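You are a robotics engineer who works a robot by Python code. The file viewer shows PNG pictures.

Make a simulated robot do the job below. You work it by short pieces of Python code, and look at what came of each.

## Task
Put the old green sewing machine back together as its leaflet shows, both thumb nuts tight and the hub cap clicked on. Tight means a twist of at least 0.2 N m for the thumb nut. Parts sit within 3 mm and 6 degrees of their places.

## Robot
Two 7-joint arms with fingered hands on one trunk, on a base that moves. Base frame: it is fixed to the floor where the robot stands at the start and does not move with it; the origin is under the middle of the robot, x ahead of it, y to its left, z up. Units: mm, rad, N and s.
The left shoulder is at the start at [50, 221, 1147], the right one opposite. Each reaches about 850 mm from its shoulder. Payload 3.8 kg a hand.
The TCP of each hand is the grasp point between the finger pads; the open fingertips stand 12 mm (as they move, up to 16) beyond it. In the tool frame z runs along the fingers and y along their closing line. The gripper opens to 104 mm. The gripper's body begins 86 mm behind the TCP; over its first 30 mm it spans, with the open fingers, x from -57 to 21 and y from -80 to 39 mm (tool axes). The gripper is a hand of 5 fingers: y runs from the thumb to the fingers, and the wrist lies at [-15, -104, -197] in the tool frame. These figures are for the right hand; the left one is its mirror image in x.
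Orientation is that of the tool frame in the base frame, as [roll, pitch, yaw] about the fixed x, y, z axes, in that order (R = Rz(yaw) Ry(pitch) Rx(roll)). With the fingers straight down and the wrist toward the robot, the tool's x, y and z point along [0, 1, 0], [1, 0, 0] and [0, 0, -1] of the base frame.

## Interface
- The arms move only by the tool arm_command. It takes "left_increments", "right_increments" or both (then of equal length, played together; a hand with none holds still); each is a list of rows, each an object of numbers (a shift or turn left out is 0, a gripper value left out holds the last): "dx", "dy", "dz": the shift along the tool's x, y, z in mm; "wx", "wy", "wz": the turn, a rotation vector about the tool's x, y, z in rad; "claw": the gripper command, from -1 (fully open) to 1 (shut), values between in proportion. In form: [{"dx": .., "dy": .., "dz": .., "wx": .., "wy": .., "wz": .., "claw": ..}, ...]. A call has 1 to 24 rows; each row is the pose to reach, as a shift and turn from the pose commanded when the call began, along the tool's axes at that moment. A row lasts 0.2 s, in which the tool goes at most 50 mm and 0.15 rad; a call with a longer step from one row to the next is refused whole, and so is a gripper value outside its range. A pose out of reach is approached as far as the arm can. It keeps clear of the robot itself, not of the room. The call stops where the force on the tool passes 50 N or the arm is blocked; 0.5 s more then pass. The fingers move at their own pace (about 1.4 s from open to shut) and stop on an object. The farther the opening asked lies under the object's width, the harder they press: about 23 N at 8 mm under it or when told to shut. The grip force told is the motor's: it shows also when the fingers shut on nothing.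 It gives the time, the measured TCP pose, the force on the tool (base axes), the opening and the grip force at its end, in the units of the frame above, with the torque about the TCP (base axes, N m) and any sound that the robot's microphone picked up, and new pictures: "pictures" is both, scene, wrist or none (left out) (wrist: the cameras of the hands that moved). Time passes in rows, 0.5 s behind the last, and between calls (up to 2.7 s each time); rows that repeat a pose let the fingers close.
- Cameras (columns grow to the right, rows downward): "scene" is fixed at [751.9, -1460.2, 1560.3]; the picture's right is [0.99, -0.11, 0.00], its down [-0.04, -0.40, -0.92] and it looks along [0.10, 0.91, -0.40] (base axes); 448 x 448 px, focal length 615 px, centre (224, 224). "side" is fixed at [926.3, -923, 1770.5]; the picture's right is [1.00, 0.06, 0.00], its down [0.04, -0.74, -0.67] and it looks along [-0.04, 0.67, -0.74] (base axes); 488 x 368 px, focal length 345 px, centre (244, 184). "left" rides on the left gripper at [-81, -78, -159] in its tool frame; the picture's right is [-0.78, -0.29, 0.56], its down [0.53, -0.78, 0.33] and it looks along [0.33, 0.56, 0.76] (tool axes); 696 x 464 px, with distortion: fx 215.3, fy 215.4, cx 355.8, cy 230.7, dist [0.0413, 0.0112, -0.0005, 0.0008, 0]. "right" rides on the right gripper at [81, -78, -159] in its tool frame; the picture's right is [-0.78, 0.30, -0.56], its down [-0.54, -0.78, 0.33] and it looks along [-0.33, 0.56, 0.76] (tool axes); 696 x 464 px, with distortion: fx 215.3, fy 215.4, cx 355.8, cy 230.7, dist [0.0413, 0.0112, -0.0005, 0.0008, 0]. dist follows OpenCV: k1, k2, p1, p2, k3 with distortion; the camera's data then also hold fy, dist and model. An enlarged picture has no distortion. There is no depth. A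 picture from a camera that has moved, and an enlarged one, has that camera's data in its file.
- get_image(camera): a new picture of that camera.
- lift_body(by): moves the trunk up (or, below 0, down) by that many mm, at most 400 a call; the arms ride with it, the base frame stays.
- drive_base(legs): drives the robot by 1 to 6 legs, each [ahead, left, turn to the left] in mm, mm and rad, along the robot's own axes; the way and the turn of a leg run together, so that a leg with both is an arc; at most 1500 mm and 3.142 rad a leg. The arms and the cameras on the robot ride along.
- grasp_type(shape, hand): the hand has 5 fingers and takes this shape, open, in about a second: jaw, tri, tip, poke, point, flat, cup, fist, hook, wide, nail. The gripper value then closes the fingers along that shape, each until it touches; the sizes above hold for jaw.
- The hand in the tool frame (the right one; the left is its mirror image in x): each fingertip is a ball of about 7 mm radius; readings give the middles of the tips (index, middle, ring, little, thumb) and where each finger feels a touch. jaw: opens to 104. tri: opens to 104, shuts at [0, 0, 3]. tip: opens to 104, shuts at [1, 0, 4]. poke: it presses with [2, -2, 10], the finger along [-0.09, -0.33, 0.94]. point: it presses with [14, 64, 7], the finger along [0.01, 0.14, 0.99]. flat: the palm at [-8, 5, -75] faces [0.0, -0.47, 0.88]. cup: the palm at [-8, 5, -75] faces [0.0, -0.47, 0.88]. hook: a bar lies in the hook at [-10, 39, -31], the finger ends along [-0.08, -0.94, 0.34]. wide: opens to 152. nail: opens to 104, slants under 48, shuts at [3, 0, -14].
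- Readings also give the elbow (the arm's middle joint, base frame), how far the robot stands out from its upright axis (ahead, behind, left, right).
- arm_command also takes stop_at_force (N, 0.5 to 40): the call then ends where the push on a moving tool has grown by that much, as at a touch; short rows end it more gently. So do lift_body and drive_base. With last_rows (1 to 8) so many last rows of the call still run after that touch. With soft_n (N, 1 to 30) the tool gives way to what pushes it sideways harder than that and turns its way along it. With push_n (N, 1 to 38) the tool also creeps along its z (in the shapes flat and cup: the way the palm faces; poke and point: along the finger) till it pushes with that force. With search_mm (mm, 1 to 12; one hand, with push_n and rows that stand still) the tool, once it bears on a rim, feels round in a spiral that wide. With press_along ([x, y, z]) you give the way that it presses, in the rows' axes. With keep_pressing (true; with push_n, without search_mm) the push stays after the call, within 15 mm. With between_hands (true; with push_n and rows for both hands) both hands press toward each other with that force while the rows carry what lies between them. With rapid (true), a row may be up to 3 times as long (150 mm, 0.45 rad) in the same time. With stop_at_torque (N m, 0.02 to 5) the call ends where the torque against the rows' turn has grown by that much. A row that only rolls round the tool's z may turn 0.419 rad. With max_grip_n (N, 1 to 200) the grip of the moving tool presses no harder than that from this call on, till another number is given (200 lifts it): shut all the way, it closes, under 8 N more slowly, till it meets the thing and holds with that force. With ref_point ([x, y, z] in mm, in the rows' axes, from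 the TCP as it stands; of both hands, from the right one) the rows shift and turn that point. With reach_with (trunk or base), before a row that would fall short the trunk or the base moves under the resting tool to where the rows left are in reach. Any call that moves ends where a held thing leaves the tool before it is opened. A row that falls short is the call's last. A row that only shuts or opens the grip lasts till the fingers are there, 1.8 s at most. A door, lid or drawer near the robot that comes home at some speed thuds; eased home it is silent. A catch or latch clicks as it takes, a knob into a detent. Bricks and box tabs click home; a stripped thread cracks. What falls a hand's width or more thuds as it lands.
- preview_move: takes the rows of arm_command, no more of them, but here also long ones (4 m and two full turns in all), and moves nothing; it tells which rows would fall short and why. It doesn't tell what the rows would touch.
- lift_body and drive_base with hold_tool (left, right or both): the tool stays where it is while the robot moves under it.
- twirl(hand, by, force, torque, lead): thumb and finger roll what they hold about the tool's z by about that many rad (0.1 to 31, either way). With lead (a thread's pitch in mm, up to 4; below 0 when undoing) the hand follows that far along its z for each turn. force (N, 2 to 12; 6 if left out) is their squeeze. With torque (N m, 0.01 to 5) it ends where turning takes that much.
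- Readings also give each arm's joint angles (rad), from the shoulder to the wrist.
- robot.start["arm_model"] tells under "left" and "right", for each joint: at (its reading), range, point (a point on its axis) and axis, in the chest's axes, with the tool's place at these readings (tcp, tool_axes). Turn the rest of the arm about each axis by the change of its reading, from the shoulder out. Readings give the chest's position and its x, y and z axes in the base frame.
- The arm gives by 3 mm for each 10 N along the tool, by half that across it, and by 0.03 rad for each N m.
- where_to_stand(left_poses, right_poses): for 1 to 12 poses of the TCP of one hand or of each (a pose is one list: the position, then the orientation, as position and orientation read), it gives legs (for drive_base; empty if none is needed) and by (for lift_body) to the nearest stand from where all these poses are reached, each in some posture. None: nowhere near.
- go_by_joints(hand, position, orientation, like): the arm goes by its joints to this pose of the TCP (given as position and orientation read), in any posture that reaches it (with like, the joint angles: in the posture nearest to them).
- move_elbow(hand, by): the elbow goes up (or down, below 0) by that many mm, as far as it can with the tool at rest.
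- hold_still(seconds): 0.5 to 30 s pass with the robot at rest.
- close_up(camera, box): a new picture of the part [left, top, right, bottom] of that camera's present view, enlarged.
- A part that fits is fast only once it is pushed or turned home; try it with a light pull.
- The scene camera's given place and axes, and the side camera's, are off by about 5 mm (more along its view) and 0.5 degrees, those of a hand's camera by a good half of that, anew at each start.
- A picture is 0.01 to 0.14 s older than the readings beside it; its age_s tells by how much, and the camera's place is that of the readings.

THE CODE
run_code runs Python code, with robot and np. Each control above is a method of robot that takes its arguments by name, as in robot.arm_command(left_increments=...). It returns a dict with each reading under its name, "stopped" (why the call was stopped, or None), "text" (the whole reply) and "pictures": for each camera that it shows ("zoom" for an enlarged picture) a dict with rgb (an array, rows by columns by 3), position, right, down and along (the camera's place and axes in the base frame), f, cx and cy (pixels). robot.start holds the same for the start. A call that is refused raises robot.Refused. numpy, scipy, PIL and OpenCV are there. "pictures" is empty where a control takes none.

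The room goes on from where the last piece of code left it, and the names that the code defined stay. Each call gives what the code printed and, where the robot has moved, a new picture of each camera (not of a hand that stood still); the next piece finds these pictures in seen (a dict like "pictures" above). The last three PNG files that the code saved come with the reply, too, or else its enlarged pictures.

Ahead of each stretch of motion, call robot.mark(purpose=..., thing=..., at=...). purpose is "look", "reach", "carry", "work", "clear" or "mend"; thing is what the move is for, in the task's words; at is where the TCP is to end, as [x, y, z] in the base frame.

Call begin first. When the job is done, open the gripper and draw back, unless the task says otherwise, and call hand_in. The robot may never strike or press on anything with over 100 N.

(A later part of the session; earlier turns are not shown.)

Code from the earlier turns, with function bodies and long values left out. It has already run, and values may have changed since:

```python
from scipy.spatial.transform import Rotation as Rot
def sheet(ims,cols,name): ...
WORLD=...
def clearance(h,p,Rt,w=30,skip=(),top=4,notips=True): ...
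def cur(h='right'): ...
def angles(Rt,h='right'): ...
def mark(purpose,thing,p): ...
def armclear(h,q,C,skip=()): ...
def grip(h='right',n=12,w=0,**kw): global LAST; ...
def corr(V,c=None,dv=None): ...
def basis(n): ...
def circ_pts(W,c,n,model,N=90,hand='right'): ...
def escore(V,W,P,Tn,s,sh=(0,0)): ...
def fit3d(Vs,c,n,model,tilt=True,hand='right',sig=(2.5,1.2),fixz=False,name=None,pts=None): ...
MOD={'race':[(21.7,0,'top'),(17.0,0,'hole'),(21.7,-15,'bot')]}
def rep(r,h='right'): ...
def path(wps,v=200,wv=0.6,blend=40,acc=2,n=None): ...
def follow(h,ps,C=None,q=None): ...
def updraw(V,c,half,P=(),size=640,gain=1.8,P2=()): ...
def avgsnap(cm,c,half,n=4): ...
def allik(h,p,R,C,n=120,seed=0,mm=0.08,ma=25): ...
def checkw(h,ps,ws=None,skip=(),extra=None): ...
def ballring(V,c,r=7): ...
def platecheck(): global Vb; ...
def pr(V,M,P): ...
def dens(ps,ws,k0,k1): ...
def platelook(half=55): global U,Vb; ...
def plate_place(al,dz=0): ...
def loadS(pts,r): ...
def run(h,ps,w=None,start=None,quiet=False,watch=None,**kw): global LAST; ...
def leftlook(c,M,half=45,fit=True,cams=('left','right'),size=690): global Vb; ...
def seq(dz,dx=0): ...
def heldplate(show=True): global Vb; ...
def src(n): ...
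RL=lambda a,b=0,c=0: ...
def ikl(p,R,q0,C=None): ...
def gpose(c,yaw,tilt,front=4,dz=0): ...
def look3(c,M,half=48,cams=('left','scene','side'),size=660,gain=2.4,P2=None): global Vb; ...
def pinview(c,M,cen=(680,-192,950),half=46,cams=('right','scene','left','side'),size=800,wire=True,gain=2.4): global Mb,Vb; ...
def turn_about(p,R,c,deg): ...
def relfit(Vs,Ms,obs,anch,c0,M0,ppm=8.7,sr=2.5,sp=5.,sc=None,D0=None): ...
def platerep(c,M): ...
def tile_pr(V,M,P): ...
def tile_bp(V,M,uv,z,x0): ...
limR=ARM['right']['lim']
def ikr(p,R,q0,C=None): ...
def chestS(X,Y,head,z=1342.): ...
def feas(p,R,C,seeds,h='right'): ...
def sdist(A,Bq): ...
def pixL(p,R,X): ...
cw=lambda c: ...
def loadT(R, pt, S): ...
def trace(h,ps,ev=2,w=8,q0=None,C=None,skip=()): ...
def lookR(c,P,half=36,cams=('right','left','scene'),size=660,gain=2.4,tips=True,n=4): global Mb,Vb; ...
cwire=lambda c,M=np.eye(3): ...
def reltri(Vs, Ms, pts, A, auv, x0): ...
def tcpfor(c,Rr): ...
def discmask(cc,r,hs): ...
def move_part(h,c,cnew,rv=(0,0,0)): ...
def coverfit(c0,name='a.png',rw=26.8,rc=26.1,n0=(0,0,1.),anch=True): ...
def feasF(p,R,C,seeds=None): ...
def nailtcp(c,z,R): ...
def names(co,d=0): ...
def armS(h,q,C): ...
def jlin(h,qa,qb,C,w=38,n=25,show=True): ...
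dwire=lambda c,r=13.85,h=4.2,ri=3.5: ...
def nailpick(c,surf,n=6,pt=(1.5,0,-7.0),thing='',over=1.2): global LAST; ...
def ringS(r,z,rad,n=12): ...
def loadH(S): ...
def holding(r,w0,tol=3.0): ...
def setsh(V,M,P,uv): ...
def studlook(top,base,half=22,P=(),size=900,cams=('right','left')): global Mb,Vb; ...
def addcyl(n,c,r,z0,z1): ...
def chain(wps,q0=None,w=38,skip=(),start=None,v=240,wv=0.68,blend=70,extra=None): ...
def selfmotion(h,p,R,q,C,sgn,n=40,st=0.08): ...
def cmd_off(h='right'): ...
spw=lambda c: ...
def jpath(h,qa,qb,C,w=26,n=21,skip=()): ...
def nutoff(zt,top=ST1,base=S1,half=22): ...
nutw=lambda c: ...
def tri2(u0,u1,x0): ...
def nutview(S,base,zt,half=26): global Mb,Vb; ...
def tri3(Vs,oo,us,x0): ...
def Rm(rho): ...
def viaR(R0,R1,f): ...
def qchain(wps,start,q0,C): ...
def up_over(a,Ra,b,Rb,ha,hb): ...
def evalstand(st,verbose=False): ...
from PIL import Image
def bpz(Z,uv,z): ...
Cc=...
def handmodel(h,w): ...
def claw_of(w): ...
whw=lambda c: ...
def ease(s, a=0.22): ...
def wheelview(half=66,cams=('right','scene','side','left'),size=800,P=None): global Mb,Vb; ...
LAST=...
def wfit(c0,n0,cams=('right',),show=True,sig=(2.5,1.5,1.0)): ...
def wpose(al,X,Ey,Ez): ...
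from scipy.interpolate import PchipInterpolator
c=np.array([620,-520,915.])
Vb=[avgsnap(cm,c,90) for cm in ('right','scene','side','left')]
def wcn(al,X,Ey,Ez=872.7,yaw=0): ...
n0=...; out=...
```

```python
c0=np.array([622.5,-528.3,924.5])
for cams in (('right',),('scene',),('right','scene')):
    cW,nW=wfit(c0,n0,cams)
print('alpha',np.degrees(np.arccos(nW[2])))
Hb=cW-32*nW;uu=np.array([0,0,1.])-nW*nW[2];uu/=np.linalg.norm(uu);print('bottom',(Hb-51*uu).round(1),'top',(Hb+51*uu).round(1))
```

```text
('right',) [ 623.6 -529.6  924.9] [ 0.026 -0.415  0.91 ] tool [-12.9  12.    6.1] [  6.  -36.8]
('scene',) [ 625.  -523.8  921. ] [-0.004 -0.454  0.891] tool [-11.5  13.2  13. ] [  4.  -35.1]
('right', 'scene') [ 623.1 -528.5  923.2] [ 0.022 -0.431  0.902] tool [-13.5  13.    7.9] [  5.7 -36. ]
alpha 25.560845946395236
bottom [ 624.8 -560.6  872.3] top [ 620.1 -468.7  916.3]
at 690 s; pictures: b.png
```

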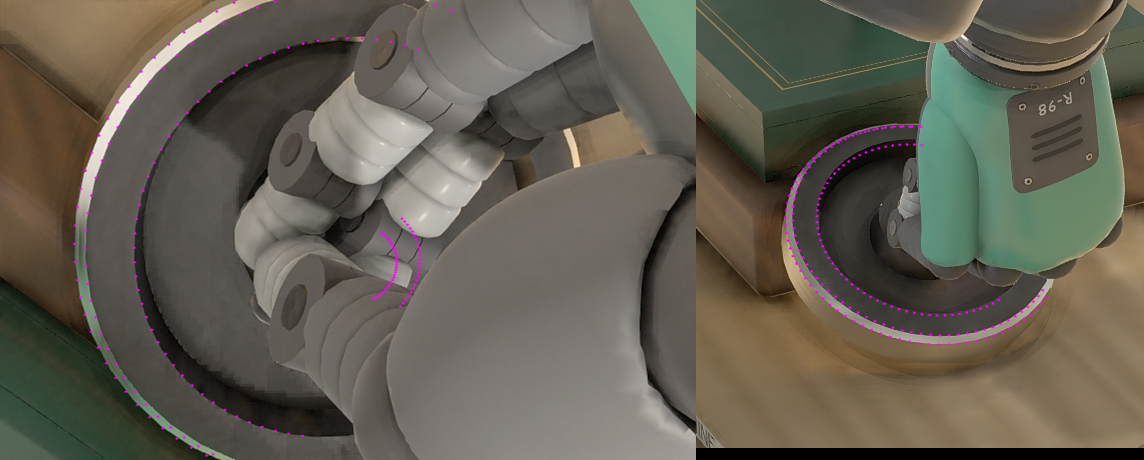

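```python
def wbas(al):
    a=np.radians(al);return np.array([1.,0,0]),np.array([0,np.cos(a),np.sin(a)]),np.array([0,-np.sin(a),np.cos(a)])
def topgrip(cb,al,side,phi,de,s=33,nn=6,phig=None):
    ex,u_,n_=wbas(al);ph,d_=np.radians([phi,de]);d=np.cos(ph)*u_-np.sin(ph)*ex
    pg=np.radians(phi if phig is None else phig);dg=np.cos(pg)*u_-np.sin(pg)*ex
    z=-(np.cos(d_)*d+np.sin(d_)*n_);y=side*(-np.cos(d_)*n_+np.sin(d_)*d);R_=np.array([np.cross(y,z),y,z]).T
    return cb+s*dg+nn*n_-3*z,R_
cb1=np.array([597,-475.7,922.4]);cb2=np.array([697.5,-453,1062.5]);cb2a=np.array([697.5,-480,1062.5])
WORLD.pop('wheel',None)
for side in(1,-1):
  for phi in(0,15,30):
    print('side',side,'phi',phi)
    for cb,al_ in((cb1,75),(cb2,90)):
        p_,R_=topgrip(cb,al_,side,phi,15);o=allik('right',p_,R_,Cc,n=40)
        qn=np.array(LAST['right_joint angles']);o.sort(key=lambda x:-x[1])
        print('  ',p_.round(),angles(R_),clearance('right',p_,R_,24,('shaft',),top=2,notips=False),len(o),[(q.round(2).tolist(),round(m,2)) for q,m in o[:2]])
```

```text
side 1 phi 0
   [ 597. -473.  959.] (90.0, -0.0, 0.0) [('tips/bed', 5.1), ('palm/pillar', 16.4)] 12 [([0.45, 0.76, -0.83, 1.93, 1.2, -1.1, -0.64], np.float64(0.59)), ([0.24, 0.57, -0.56, 1.93, 1.05, -1.3, -0.74], np.float64(0.59))]
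   [ 698. -460. 1098.] (90.0, -0.0, 15.0) [('tips/pillar', -1.9), ('index/pillar', 11.5)] 13 [([1.05, 0.89, -1.16, 1.71, 1.9, -0.92, -0.87], np.float64(0.81)), ([0.82, 0.79, -0.83, 1.71, 1.71, -1.09, -0.82], np.float64(0.81))]
side 1 phi 15
   [ 588. -473.  958.] (93.84, 14.48, -0.49) [('tips/bed', 3.9), ('index/bed', 18.5)] 11 [([1.39, 0.94, -2.01, 2.09, 0.97, -0.46, -0.14], np.float64(0.42)), ([-0.07, 0.27, -0.3, 2.09, 0.69, -1.4, -1.09], np.float64(0.42))]
   [ 688. -460. 1097.] (93.97, 15.5, 14.48) [('tips/pillar', -2.4), ('index/pillar', 9.2)] 15 [([1.02, 1.0, -1.19, 1.93, 1.67, -0.72, -0.85], np.float64(0.59)), ([1.02, 1.0, -1.19, 1.93, -1.47, 0.72, 2.3], np.float64(0.59))]
side 1 phi 30
   [ 579. -474.  954.] (97.44, 28.9, -1.92) [('tips/bed', 3.5), ('index/bed', 19.2)] 8 [([1.36, 0.96, -2.09, 2.21, 0.3, -0.51, 0.22], np.float64(0.3)), ([-0.33, -0.01, -0.18, 2.21, 0.47, -1.32, -1.54], np.float64(0.3))]
   [ 680. -460. 1094.] (97.63, 30.87, 12.95) [('tips/pillar', -2.6), ('index/pillar', 3.4)] 16 [([0.96, 1.09, -1.23, 2.1, 1.32, -0.52, -0.74], np.float64(0.41)), ([0.96, 1.09, -1.23, 2.1, -1.82, 0.52, 2.41], np.float64(0.41))]
side -1 phi 0
   [ 597. -473.  959.] (-90.0, -0.0, -0.0) [('cam/boss2', -6.1), ('cam/pillar', 2.1)] 1 [([1.42, 0.22, -1.97, 1.58, -1.72, 1.79, 0.03], np.float64(0.22))]
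   [ 698. -460. 1098.] (-90.0, 0.0, -15.0) [('tips/pillar', -1.7), ('thumb/pillar', 15.9)] 4 [([1.68, 0.38, -1.8, 1.52, -1.57, 1.75, -0.28], np.float64(0.25)), ([1.68, 0.38, -1.8, 1.52, 1.57, -1.75, 2.86], np.float64(0.14))]
side -1 phi 15
   [ 588. -473.  958.] (-86.16, -14.48, 0.49) [('tips/bed', 4.4), ('thumb/bed', 23.0)] 2 [([1.39, 0.21, -2.0, 1.75, -1.95, 1.84, 0.26], np.float64(0.17)), ([1.39, 0.21, -2.0, 1.75, 1.19, -1.84, -2.88], np.float64(0.12))]
   [ 688. -460. 1097.] (-86.03, -15.5, -14.48) [('tips/pillar', -2.4), ('thumb/pillar', 14.1)] 2 [([1.84, 0.38, -2.0, 1.77, -1.65, 1.58, 0.0], np.float64(0.43)), ([1.43, 0.46, -1.55, 1.77, -2.0, 1.92, -0.09], np.float64(0.09))]
side -1 phi 30
   [ 579. -474.  954.] (-82.56, -28.9, 1.92) [('tips/bed', 3.9), ('thumb/bed', 23.0)] 2 [([1.36, 0.16, -2.1, 1.84, -2.16, 1.91, 0.48], np.float64(0.09)), ([1.36, 0.16, -2.1, 1.84, 0.98, -1.91, -2.66], np.float64(0.09))]
   [ 680. -460. 1094.] (-82.37, -30.87, -12.95) [('tips/pillar', -2.9), ('thumb/pillar', 8.2)] 3 [([2.0, 0.27, -2.2, 1.94, -1.78, 1.46, 0.34], np.float64(0.37)), ([2.0, 0.27, -2.2, 1.94, 1.36, -1.46, -2.8], np.float64(0.2))]
at 690 s; pictures: none, as the robot has not moved
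```

```python
def prof():
    pts=[(-50.1,0),(50.1,0),(52.25,3),(52.25,17),(50.1,20),(-50.1,20),(-52.25,17),(-52.25,3),(-50.1,0)]
    return np.concatenate([np.linspace(a,b,60) for a,b in zip(pts[:-1],pts[1:])])
PF=prof()
def sd2(P,y0,z1):
    d=np.c_[y0-P[:,0],P[:,1]-z1];return np.linalg.norm(np.maximum(d,0),axis=1)+np.minimum(d.max(1),0)
def ladder(al,X,gz,gy):
    ex,u_,n_=wbas(al);P=PF[:,:1]*u_[1:]+PF[:,1:]*n_[1:];z=872.7+gz-P[:,1].min()
    ys=np.arange(-560,-440,.1);ok=[y for y in ys if min(sd2(P+[y,z],-478.1,913.3).min(),sd2(P+[y,z],-461.7,942.7).min())>=gy]
    y=[a for a,b in zip(ys,ys[1:]) if a in ok and b not in ok][0];return np.array([X,y,z])
for al_ in(25.7,29,33,38,44,52,61,68,76):
    print(al_,ladder(al_,600,0,0).round(1),ladder(al_,600,3.5,3).round(1))
ct=np.array([-.5,1,-9.9])
def stepgrip(cb,al,roll=0):
    ex,u_,n_=wbas(al);z=-n_;y=-u_;R_=np.array([np.cross(y,z),y,z]).T@Rot.from_euler('z',roll,degrees=True).as_matrix();return cb+32*n_-R_@ct,R_
cb0=np.array([623.1,-528.7,923.6])-32*wbas(25.7)[2];print(cb0)
p,R=cur('right')
for roll in(0,-7,-15,7):
    pg,Rg=stepgrip(cb0,25.7,roll)
    ps,Q,info=chain([(p-12*R[:,2]+[0,0,10],R),(pg-14*Rg[:,2],Rg)],w=45,v=120);print(roll,angles(Rg),info)
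    ps2=[stepgrip(ladder(a,600,3.5,3),a,roll) for a in np.arange(30,77,5.75)];Q2=follow('right',ps2,Cc,Q[-1])
    print('   ',Q2[-1].round(2),np.minimum(Q2-limR[:,0],limR[:,1]-Q2).min().round(2),np.abs(Q2[:,5]).min().round(2),[clearance('right',*x,45,top=1,notips=False)[0] for x in ps2[::4]],min(armclear('right',q,Cc) for q in Q2))
```

```text
25.7 [ 600.  -517.2  894.4] [ 600.  -517.   897.9]
29 [ 600.  -507.1  897. ] [ 600.  -509.   900.5]
33 [ 600.  -503.9  900. ] [ 600.  -506.9  903.5]
38 [ 600.  -501.2  903.5] [ 600.  -504.2  907. ]
44 [ 600.  -497.8  907.5] [ 600.  -498.9  911. ]
52 [ 600.  -485.3  912.2] [ 600.  -486.7  915.7]
61 [ 600.  -476.1  916.9] [ 600.  -477.6  920.4]
68 [ 600.  -475.3  920. ] [ 600.  -477.2  923.5]
76 [ 600.  -475.5  922.7] [ 600.  -478.   926.2]
[ 623.1        -514.82290929  894.76553532]
0 (-90.0, -0.0, -25.7) {'n': 11, 'err': 0.0, 'm': 0.1, 'dq': 0.14, 'q6min': 0.73, 'arm': (83, 'pillar'), 'hand': ('tips/wood', 26.9), 'end': [1.06, 0.76, -1.57, 1.85, 1.06, -1.54, 2.9]}
    [ 0.75  1.11 -1.44  1.89  1.58 -0.59  2.23] 0.06 0.59 [('tips/wood', 16.8), ('tips/bed', 14.9), ('tips/wood', 17.4)] (97, 'pillar')
-7 (-82.24, -3.36, -25.49) {'n': 11, 'err': 0.0, 'm': 0.17, 'dq': 0.13, 'q6min': 0.73, 'arm': (91, 'pillar'), 'hand': ('tips/wood', 27.0), 'end': [1.06, 0.78, -1.58, 1.89, 0.98, -1.52, 2.83]}
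    [ 0.77  1.13 -1.5   1.92  1.46 -0.49  2.24] 0.12 0.49 [('tips/wood', 16.8), ('tips/bed', 14.9), ('tips/wood', 17.3)] (106, 'pillar')
-15 (-73.44, -7.1, -24.76) {'n': 11, 'err': 0.0, 'm': 0.24, 'dq': 0.13, 'q6min': 0.73, 'arm': (101, 'pillar'), 'hand': ('tips/wood', 27.2), 'end': [1.05, 0.8, -1.6, 1.94, 0.88, -1.49, 2.76]}
    [ 0.81  1.14 -1.58  1.95  1.28 -0.38  2.3 ] 0.19 0.38 [('tips/wood', 16.9), ('tips/bed', 15.1), ('tips/wood', 17.1)] (118, 'pillar')
7 (-97.76, 3.36, -25.49) {'n': 11, 'err': 0.1, 'm': 0.04, 'dq': 0.15, 'q6min': 0.73, 'arm': (76, 'pillar'), 'hand': ('tips/wood', 27.0), 'end': [1.07, 0.74, -1.56, 1.8, 1.14, -1.55, 2.96]}
    [ 0.73  1.08 -1.39  1.85  1.68 -0.68  2.24] 0.01 0.68 [('tips/wood', 16.9), ('tips/bed', 14.9), ('tips/wood', 17.3)] (89, 'pillar')
at 690 s; pictures: none, as the robot has not moved
```

```python
pg,Rg=stepgrip(cb0,25.7,-7);p,R=cur('right')
ps,Q,info=chain([(p-8*R[:,2]+[0,0,12],R),(pg-17*Rg[:,2],Rg)],w=45,v=110,wv=0.6);print(info,pg.round(1))
mark('mend','handwheel',pg)
ws=[None,None]+[45]*(len(ps)-2)
r=run('right',ps,w=ws)
cW,nW=wfit(np.array([623.1,-528.7,923.6]),wbas(25.7)[2],('right',))
print(LAST['right_fingertips'])
lookR(cW,np.r_[cW+12*np.array([np.cos(t)*wbas(25.7)[0]+np.sin(t)*wbas(25.7)[1] for t in np.linspace(0,6.28,16)])],half=50,tips=False)
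```

```text
{'n': 11, 'err': 0.0, 'm': 0.17, 'dq': 0.13, 'q6min': 0.73, 'arm': (93, 'pillar'), 'hand': ('tips/wood', 29.8), 'end': [1.06, 0.78, -1.58, 1.9, 0.98, -1.52, 2.83]} [ 623.5 -523.5  915.1]
t=692.9 stop=None right p=[ 622.97 -529.04  928.22] ang=(-82.61, -3.13, -25.93) F=[-0.9  0.   0.6] M=[-0.03 -0.03 -0.01] open=44.8 grip=0.1 elbow=[ 500. -832. 1235.] q=[1.061, 0.794, -1.574, 1.92, 0.988, -1.525, 2.836]
   tips [7.8, 29.2, 4.0] [-0.2, -31.4, 2.6] {"right joints allow a turn about the tool's z of": [0.349, -6.283]}
   lag [-0.8 -3.8  1.9]
('right',) [ 622.  -527.5  922.5] [ 0.014 -0.451  0.893] tool [-1.1  1.1  5.8] [0.6 0.8]
[[7.8, 29.2, 4.0], [-8.7, 29.9, 4.4], [-25.4, -6.9, -55.9], [-35.7, -7.3, -61.2], [-0.2, -31.4, 2.6]]
at 693 s; pictures: scene, right, side, b.png, a.png
```

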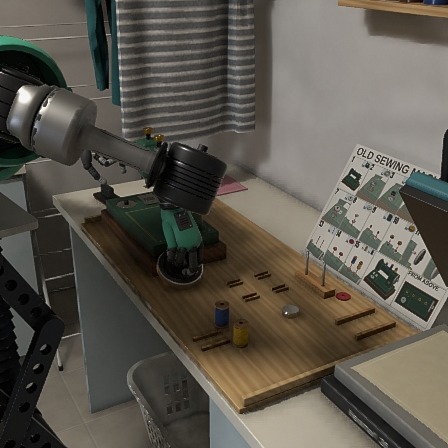

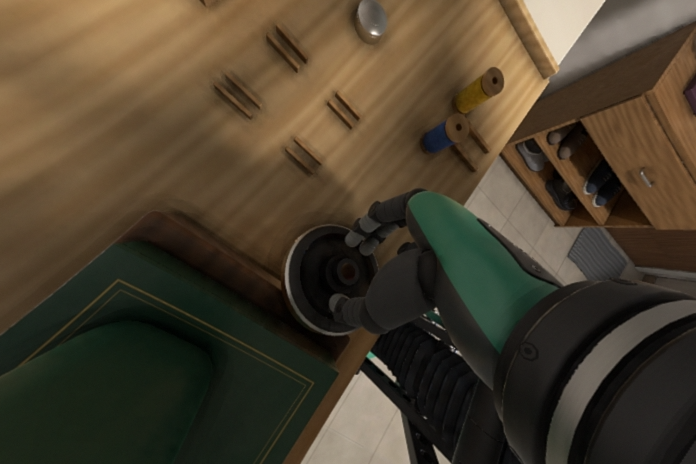

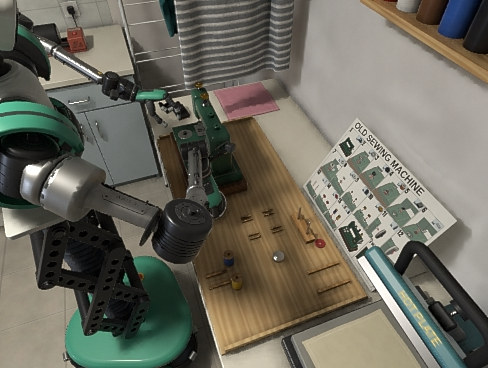

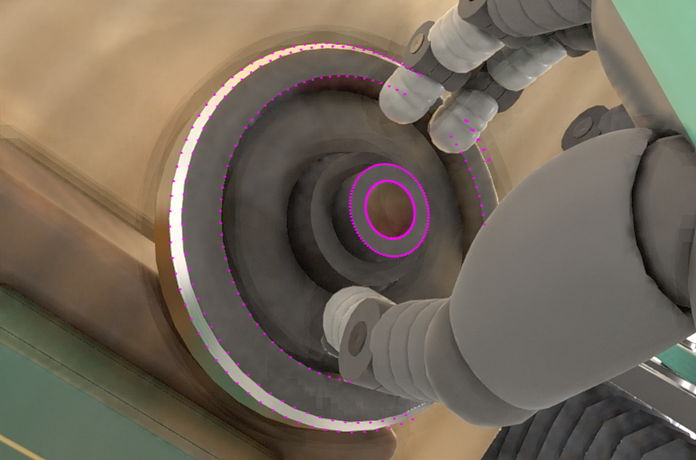

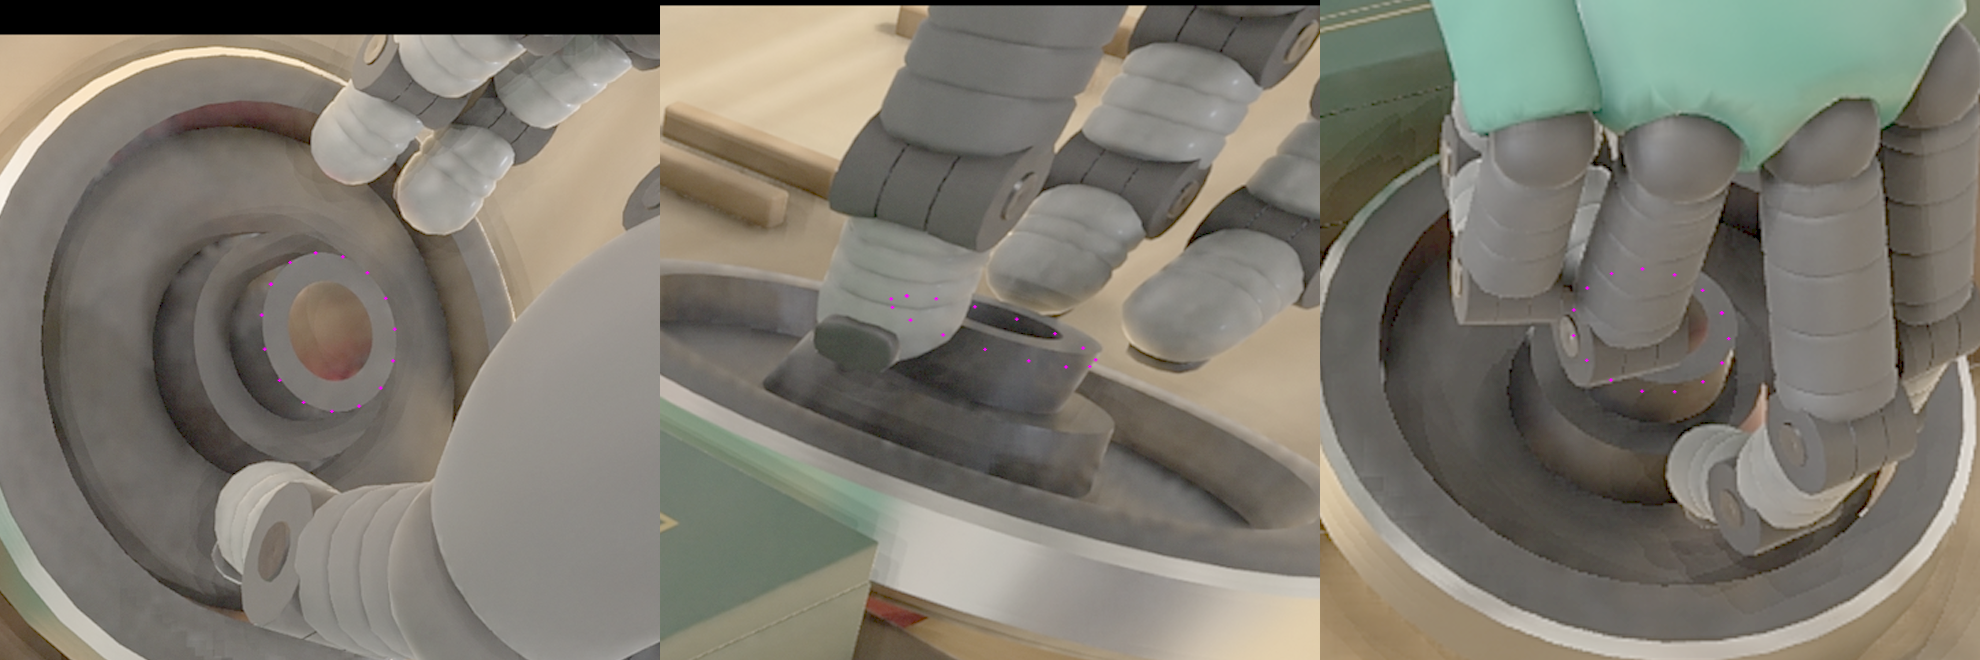

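```python
p,R=cur('right')
tgt=p+R@np.array([-0.6,0.3,18.0])
r=run('right',path([(p,R),(tgt,R)],n=5),stop_at_force=3)
cW,nW=wfit(cW,nW,('right',),show=False)
print(LAST['right_fingertips'],LAST.get('right_touch'))
print([k for k in LAST])
```

```text
t=694.6 stop=stopped in row 5 (right hand): the force on the tool changed by as much as was asked; the commanded pose now lies on the row's line, as far along as the tool got right p=[ 623.12 -525.63  916.25] ang=(-82.64, -3.01, -25.7) F=[-0.2  0.1  2.5] M=[-0.05  0.01  0.03] open=44.4 grip=0.1 elbow=[ 502. -828. 1228.] q=[1.04, 0.764, -1.58, 1.887, 0.967, -1.511, 2.84]
   tips [7.8, 29.2, 4.0] [-0.2, -31.4, 2.6] {'right_touch': [None, [-11.2, 37.7, 5.2], None, None, None], "right joints allow a turn about the tool's z of": [0.698, -2.269], 'stopped in row 5 (right hand)': "the force on the tool changed by as much as was asked; the commanded pose now lies on the row's line, as far along as the tool got"}
   lag [-1.2 -1.2  1.3]
('right',) [ 622.6 -530.1  923.1] [ 0.026 -0.439  0.898] tool [-0.7  0.9 -8.1] [1.3 0.3]
[[7.8, 29.2, 4.0], [-9.9, 28.5, 4.2], [-25.4, -6.9, -55.9], [-35.7, -7.3, -61.2], [-0.2, -31.4, 2.6]] [None, [-11.2, 37.7, 5.2], None, None, None]
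['stopped', 'text', 'clock', 'left_position', 'left_orientation', 'left_wrist_force', 'left_torque', 'left_opening', 'left_finger_force', 'left_shape', 'left_fingertips', 'left_joint angles', 'left_elbow', 'right_position', 'right_orientation', 'right_wrist_force', 'right_torque', 'right_opening', 'right_finger_force', 'right_shape', 'right_fingertips', 'right_touch', 'right_joint angles', 'right_elbow', "right joints allow a turn about the tool's z of", 'trunk travel left (down, up)', 'robot x, y, heading', 'stands out', 'chest position', 'chest axes', 'stopped in row 5 (right hand)', 'pictures']
at 695 s; pictures: scene, right, side, 4741_zoom.png, 4743_zoom.png, 4745_zoom.png
```

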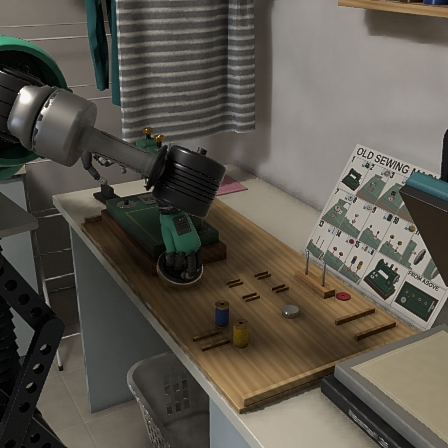

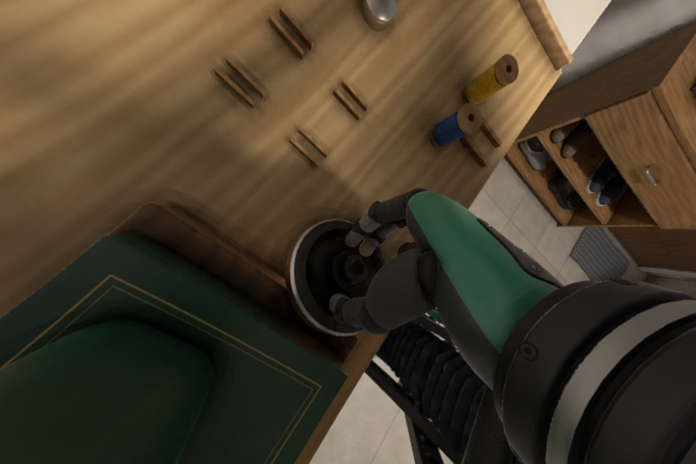

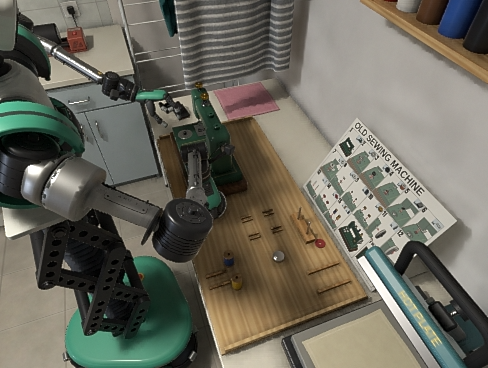

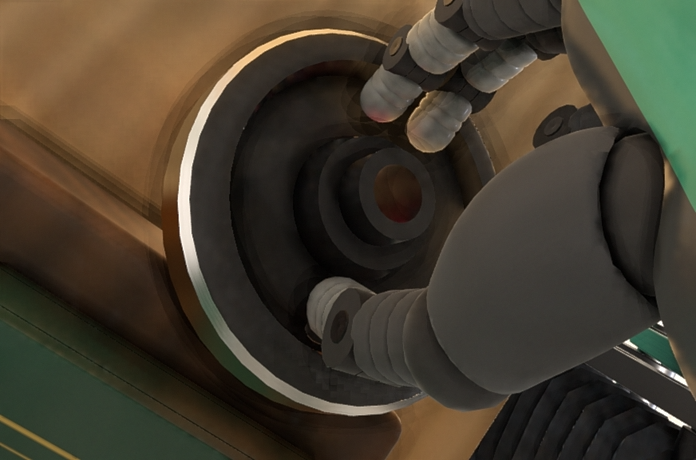

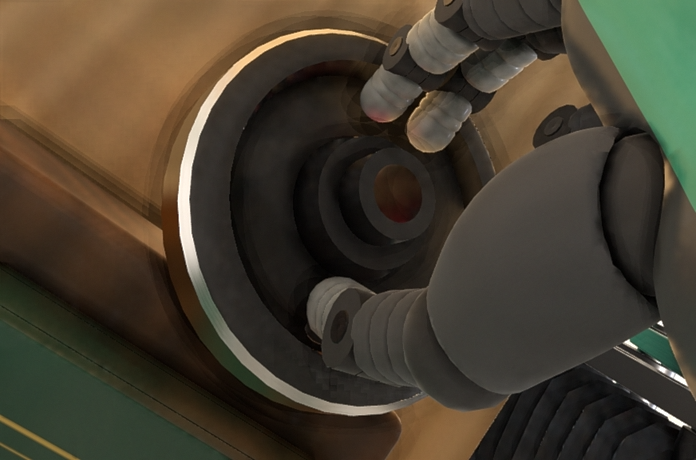

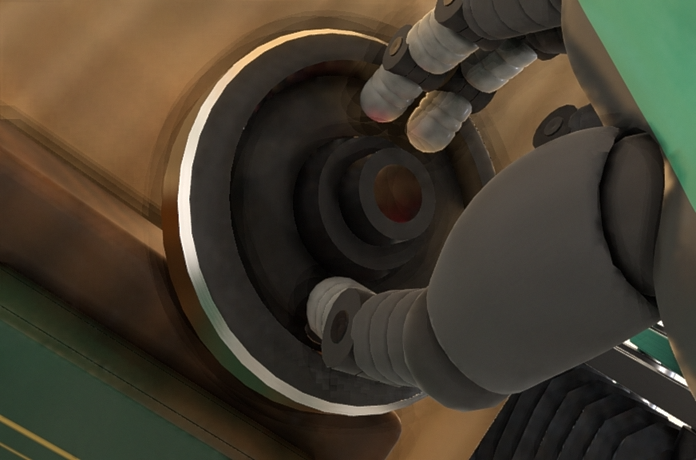

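```python
LAST=robot.arm_command(right_increments=[{'claw':claw_of(38.5)},{'dz':1.0},{'dz':2.2},{'dz':3.2}],stop_at_force=5);rep(LAST)
cW,nW=wfit(cW,nW,('right',),show=False)
grip('right',20)
cW,nW=wfit(cW,nW,('right',),show=True)
print(LAST['right_fingertips'],LAST.get('right_touch'))
```

```text
t=696.1 stop=stopped in row 4 (right hand): the force on the tool changed by as much as was asked; the commanded pose now lies on the row's line, as far along as the tool got right p=[ 623.   -526.02  916.11] ang=(-82.66, -3.04, -25.71) F=[-0.2 -0.2  1.2] M=[-0.04 -0.04  0.01] open=40.2 grip=0.1 elbow=[ 501. -825. 1230.] q=[1.04, 0.766, -1.58, 1.887, 0.965, -1.51, 2.84]
   tips [8.7, 27.2, 4.6] [0.0, -28.5, 3.4] {'right_touch': [[11.3, 27.9, 11.5], None, None, None, None], "right joints allow a turn about the tool's z of": [0.698, -2.269], 'stopped in row 4 (right hand)': "the force on the tool changed by as much as was asked; the commanded pose now lies on the row's line, as far along as the tool got"}
   lag [-1.5 -1.1  1.8]
('right',) [ 623.2 -529.7  918.8] [-0.007 -0.348  0.938] tool [-0.1  2.2 -4.1] [ 0.1 -5.5]
t=697.4 stop=None right p=[ 623.19 -526.37  915.85] ang=(-82.67, -3.01, -25.59) F=[-1.2 -3.6  0.9] M=[-0.06 -0.01 -0.04] open=28.2 grip=20.2 elbow=[ 500. -825. 1227.] q=[1.04, 0.763, -1.58, 1.883, 0.965, -1.513, 2.84]
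   tips [9.1, 22.4, 3.7] [0.1, -20.2, 2.4] {'right_mean force': [0.43, -1.88, 1.02], 'right_touch': [[8.0, 18.7, 5.4], [-7.0, 17.9, 3.7], None, None, [1.4, -14.9, 1.9]], "right joints allow a turn about the tool's z of": [0.698, -2.269]}
   lag [-1.4 -0.8  1.9]
('right',) [ 623.1 -529.7  919. ] [-0.007 -0.342  0.94 ] tool [-0.3  1.6 -4.3] [ 0.1 -5.8]
[[9.1, 22.4, 3.7], [-9.0, 21.6, 4.2], [-26.0, -7.3, -60.0], [-35.6, -7.6, -65.9], [0.1, -20.2, 2.4]] [[8.0, 18.7, 5.4], [-7.0, 17.9, 3.7], None, None, [1.4, -14.9, 1.9]]
at 697 s; pictures: scene, right, side, b.png
```

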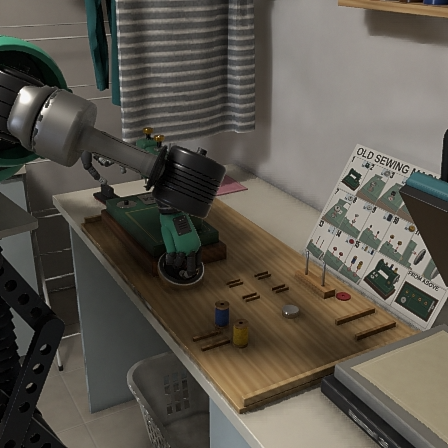

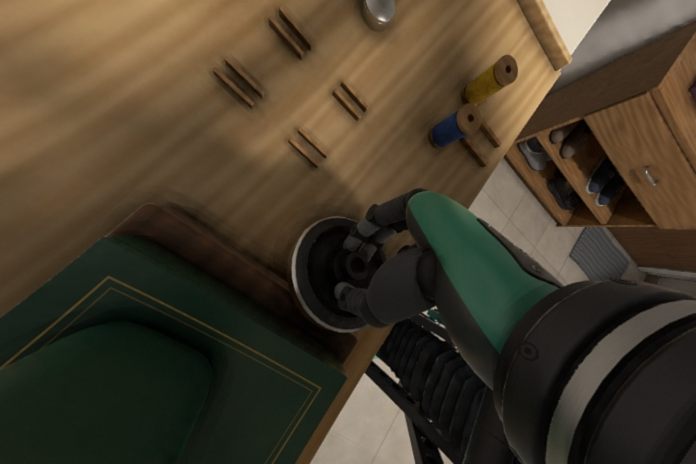

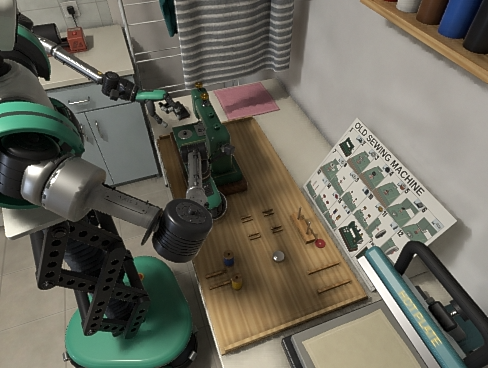

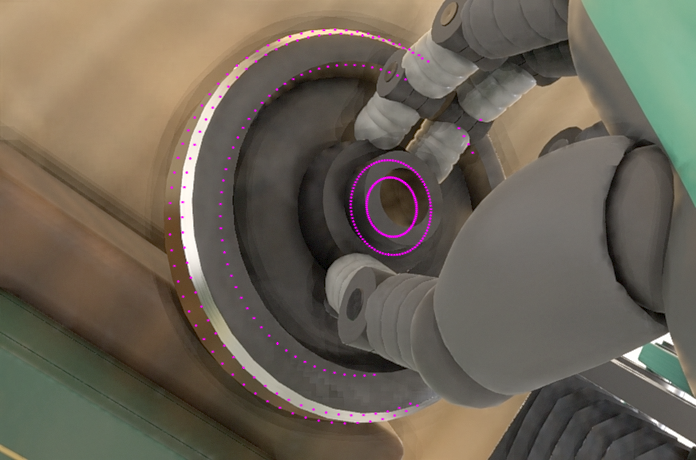

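```python
def wfit2(c0,n0,cams=('right',),N=8,spread=3,show=True,model=None):
    model=model or MOD['wheel'];p,R=cur('right');Vs=[avgsnap(cm,c0-12*n0,78,n=1 if cm in('right','left') else 3) for cm in cams];rg=np.random.default_rng(0);res=[]
    for k in range(N):
        c,n,ims=fit3d(Vs,c0+(rg.normal(size=3)*spread if k else 0),n0,model,sig=(4,2,1.0))
        M_=np.array(basis(n));s=0
        for V in Vs:
            W=corr(V);q_,t_=circ_pts(W,c,n,model);s+=escore(V,W,c+q_@M_,t_@M_,1.0,V.get('sh',(0,0)))
        res.append((s,c,n,ims))
    res.sort(key=lambda x:-x[0])
    for s,c,n,_ in res[:3]: print(round(float(s),2),c.round(1),n.round(3),'alpha',round(np.degrees(np.arctan2(-n[1],n[2])),1),'tool',(R.T@(c-p)).round(1),np.degrees(R.T@n).round(1)[:2])
    s,c,n,ims=res[0]
    if show:
        ims=[np.array(i) for i in ims];h=max(i.shape[0] for i in ims);Image.fromarray(np.concatenate([np.pad(i,((0,h-i.shape[0]),(0,0),(0,0))) for i in ims],1)).save('b.png')
    return c,n
p,R=cur('right');cW,nW=wfit2(p+R@np.array([-1,1.5,-7]),-R[:,2])
lookR(cW,[],half=50,tips=False,cams=('left','scene'),size=800)
```

```text
1596.77 [ 623.2 -533.3  922.4] [ 0.024 -0.431  0.902] alpha 25.5 tool [-0.4  3.4 -8.9] [ 1.2 -0.1]
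1596.77 [ 623.2 -533.3  922.4] [ 0.024 -0.431  0.902] alpha 25.5 tool [-0.4  3.4 -8.9] [ 1.2 -0.1]
1596.72 [ 623.2 -533.3  922.4] [ 0.024 -0.431  0.902] alpha 25.5 tool [-0.4  3.4 -8.9] [ 1.2 -0.1]
at 697 s; pictures: b.png, a.png
```

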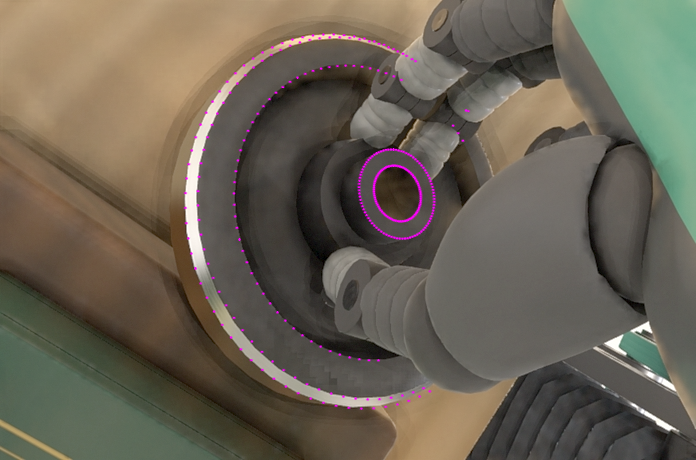

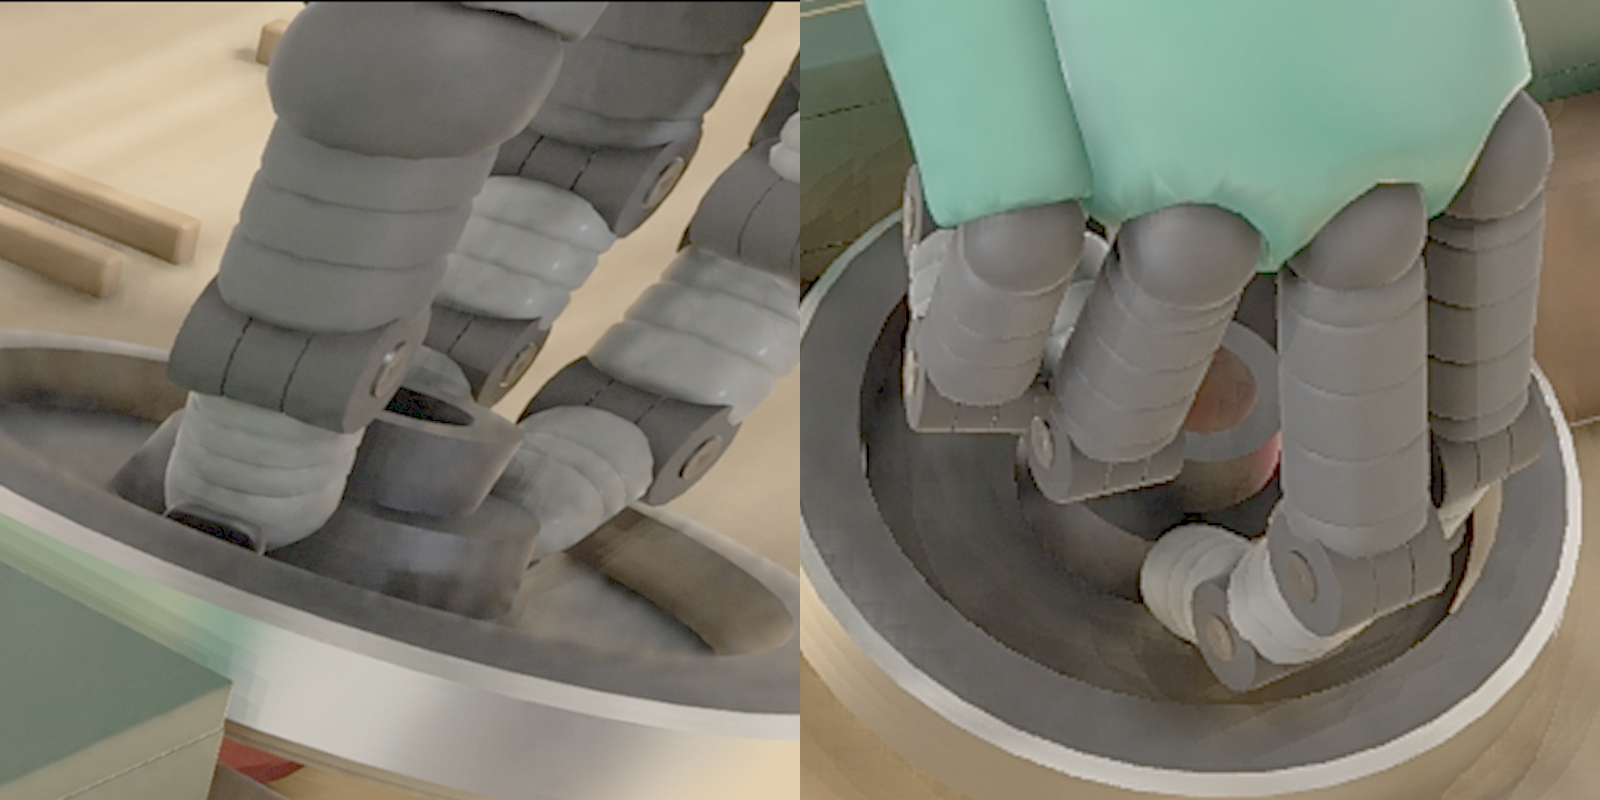

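```python
LAST=robot.arm_command(right_increments=[{'claw':1,'wx':0},{'wx':-.025,'dz':.3},{'wx':-.055,'dz':.7},{'wx':-.062,'dz':.8}],max_grip_n=4,ref_point=[0,22,4]);rep(LAST)
grip('right',20)
p,R=cur('right');cW,nW=wfit2(cW,nW,N=4,spread=1.5)
print(LAST['right_fingertips'],LAST.get('right_touch'))
for t in LAST['right_touch']:
    if t: print('depth',round(-(p+R@np.array(t)-cW)@nW-9.8,1))
```

```text
t=698.7 stop=None right p=[ 622.16 -525.83  917.09] ang=(-82.52, -3.36, -22.54) F=[ 0.  -4.5  5. ] M=[ 0.28 -0.    0.01] open=30.7 grip=4.1 elbow=[ 506. -817. 1228.] q=[1.049, 0.726, -1.592, 1.871, 0.948, -1.571, 2.864]
   tips [9.0, 22.7, 4.0] [-0.6, -21.4, 2.2] {'right_touch': [[8.5, 17.9, 4.4], [-5.9, 18.6, 3.3], None, None, [3.4, -21.5, 9.1]], "right joints allow a turn about the tool's z of": [0.524, -6.283]}
   lag [-0.5  0.1 -1.5]
t=699.4 stop=None right p=[ 621.95 -525.48  917.17] ang=(-82.51, -3.38, -22.53) F=[-0.6 -3.2  4.2] M=[ 0.2  -0.04 -0.02] open=28.0 grip=20.0 elbow=[ 506. -817. 1228.] q=[1.049, 0.726, -1.592, 1.871, 0.948, -1.571, 2.866]
   tips [10.2, 23.2, 4.3] [-0.2, -20.1, 2.4] {'right_mean force': [1.47, -3.98, 5.57], 'right_touch': [[8.9, 19.1, 4.1], [-7.4, 18.1, 4.0], None, None, [2.5, -16.2, 4.8]], "right joints allow a turn about the tool's z of": [0.524, -6.283]}
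   lag [-0.1 -0.3 -1.2]
1484.92 [ 622.8 -532.8  923.2] [ 0.027 -0.427  0.904] alpha 25.3 tool [ 0.4  4.5 -8.4] [1.7 2.8]
1483.91 [ 622.8 -532.8  923.2] [ 0.026 -0.427  0.904] alpha 25.3 tool [ 0.3  4.5 -8.4] [1.7 2.8]
1483.81 [ 622.8 -532.8  923.2] [ 0.026 -0.427  0.904] alpha 25.3 tool [ 0.3  4.5 -8.4] [1.7 2.8]
[[10.2, 23.2, 4.3], [-9.2, 21.8, 4.3], [-25.1, -4.3, -63.0], [-36.9, -6.0, -69.6], [-0.2, -20.1, 2.4]] [[8.9, 19.1, 4.1], [-7.4, 18.1, 4.0], None, None, [2.5, -16.2, 4.8]]
depth 1.7
depth 2.2
depth 4.3
at 699 s; pictures: scene, right, side, b.png
```

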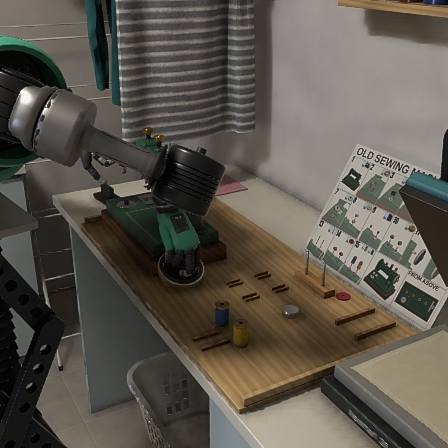

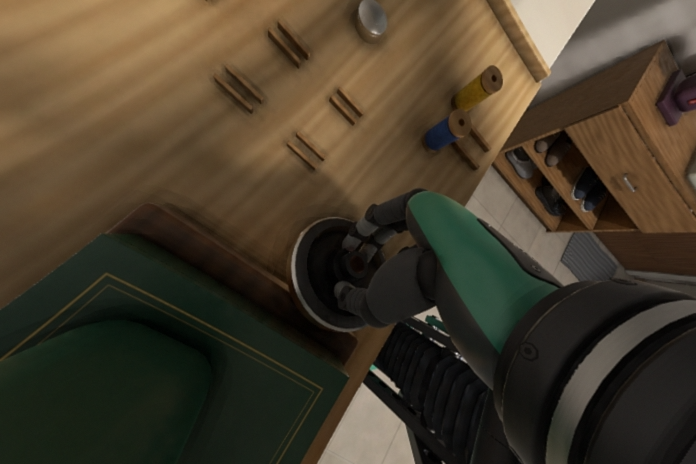

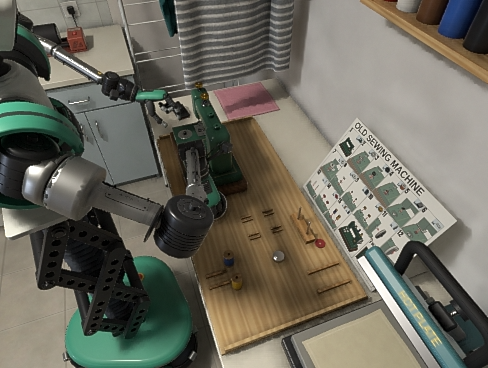

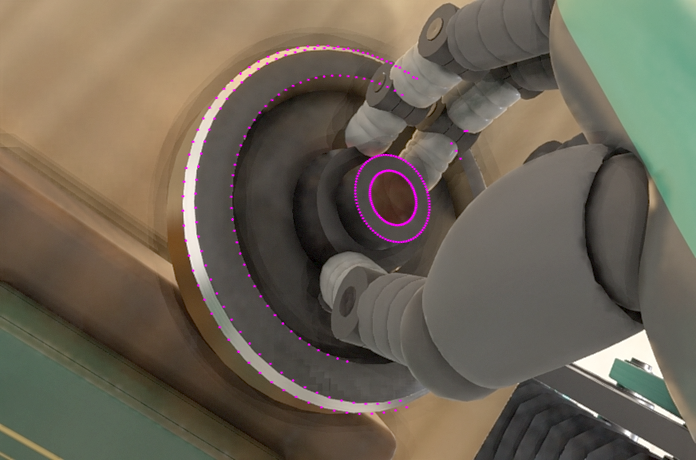

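```python
p,R=cur('right');al0=25.3;cbm=cW-32*nW;pst=p+np.array([-0.1,-0.3,-1.2])
def handat(cb,al):
    Rx=Rot.from_euler('x',al-al0,degrees=True).as_matrix();return cb+Rx@(p-cbm),Rx@R
ks=[(25.3,cbm),(26.5,cbm+[-1,0.5,5.0]),(31,ladder(31,616,4.5,5)),(38,ladder(38,607,4.5,5)),(45,ladder(45,601,4.5,5)),(53,ladder(53,598,4.5,5)),(62,ladder(62,598,4.5,4.5)),(70,ladder(70,598,4.5,3.5)),(77,ladder(77,598,4,2.5))]
tk=np.array([0,.13,.27,.39,.5,.62,.76,.88,1]);fA=PchipInterpolator(tk,[k[0] for k in ks]);fC=PchipInterpolator(tk,np.array([k[1] for k in ks]))
sp=np.array([.35,.7]+[1]*14+[.8,.55,.3,.12]);tt=np.cumsum(sp)/sp.sum()
ps=[handat(fC(t),float(fA(t))) for t in tt]
for t in tt[::2]:
    a=float(fA(t));cb=fC(t);ex,u_,n_=wbas(a);P=PF[:,:1]*u_[1:]+PF[:,1:]*n_[1:]+cb[1:];print(round(a),cb.round(1),round(P[:,1].min()-872.7,1),round(min(sd2(P,-478.1,913.3).min(),sd2(P,-461.7,942.7).min()),1),end=' | ')
print();hc=checkw('right',ps)
```

```text
25 [ 621.9 -519.1  895.2] 1.1 1.2 | 26 [ 621.  -518.7  899.1] 4.1 5.3 | 30 [ 617.4 -511.7  902.1] 4.5 6.1 | 36 [ 609.2 -507.3  906.7] 4.5 5.1 | 44 [ 601.9 -500.5  911.8] 4.5 4.4 | 52 [ 598.2 -489.   916.4] 4.5 5.0 | 59 [ 598.  -480.3  920.5] 4.5 4.6 | 67 [ 598.  -477.7  924.2] 4.6 4.0 | 74 [ 598.  -477.5  926.3] 4.3 3.1 | 77 [ 598.  -477.5  926.9] 4.0 2.6 | 
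20 rows; hand [21, 22, 23, 22, 21, 21, 24, 26, 27, 28, 28, 25, 21, 19, 18, 17, 16, 16, 16, 16] ('tips/wood', 16.2) arm (78, 'pillar') ikerr 0.0 margin 0.14 end [ 0.77  1.14 -1.48  1.97  1.37 -0.53  2.35]
  steps 5 0.07 every row is in reach
at 699 s; pictures: scene, side
```

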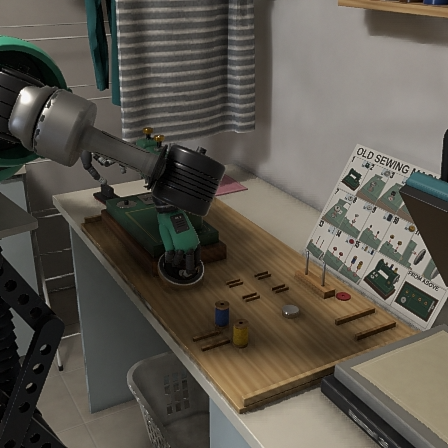

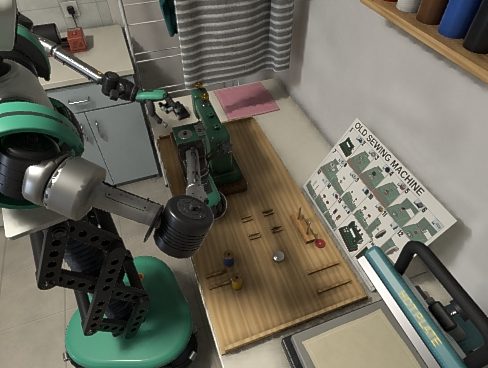

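```python
mark('mend','handwheel',ps[-1][0])
ctl=R.T@(cW-p);ntl=R.T@nW
r=run('right',ps,start=(pst,R))
print(LAST['right_fingertips'],LAST.get('right_touch'),[l for l in LAST['text'].split('\n') if 'sound' in l.lower() or 'thud' in l.lower()])
p1,R1=cur('right');cW,nW=wfit2(p1+R1@ctl,R1@ntl,N=5,spread=2)
cbn=cW-32*nW;a=np.degrees(np.arctan2(-nW[1],nW[2]));print(cbn.round(1),a,'contact',ladder(a,598,0,0).round(1))
```

```text
t=703.7 stop=None right p=[ 598.51 -498.71  935.91] ang=(-67.45, -21.93, -72.57) F=[-0.5 -1.5 -4.4] M=[-0.14  0.02 -0.01] open=25.6 grip=19.7 elbow=[ 420. -914. 1244.] q=[0.77, 1.141, -1.475, 1.974, 1.354, -0.543, 2.368]
   tips [9.0, 22.6, 4.5] [-0.4, -13.8, 1.7] {'right_touch': [[7.9, 18.7, 3.6], [-7.3, 17.1, 6.4], None, None, [-0.4, -10.1, 0.9]], "right joints allow a turn about the tool's z of": [2.094, -6.283]}
   lag [-0.9 -0.6 -0.1]
[[9.0, 22.6, 4.5], [-9.5, 19.3, 4.1], [-24.5, -3.8, -64.9], [-36.8, -5.1, -71.6], [-0.4, -13.8, 1.7]] [[7.9, 18.7, 3.6], [-7.3, 17.1, 6.4], None, None, [-0.4, -10.1, 0.9]] []
1432.14 [ 600.3 -504.5  935.9] [ 0.015 -0.927  0.376] alpha 67.9 tool [ 1.6  1.8 -5.5] [ 1.9 -5.8]
1432.13 [ 600.3 -504.5  935.9] [ 0.015 -0.927  0.376] alpha 67.9 tool [ 1.6  1.8 -5.5] [ 1.9 -5.8]
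1431.96 [ 600.3 -504.5  935.9] [ 0.017 -0.925  0.379] alpha 67.7 tool [ 1.6  1.8 -5.6] [ 2.  -5.9]
[ 599.8 -474.8  923.9] 67.92318901243067 contact [ 598.  -475.3  920. ]
at 704 s; pictures: scene, right, side, b.png
```

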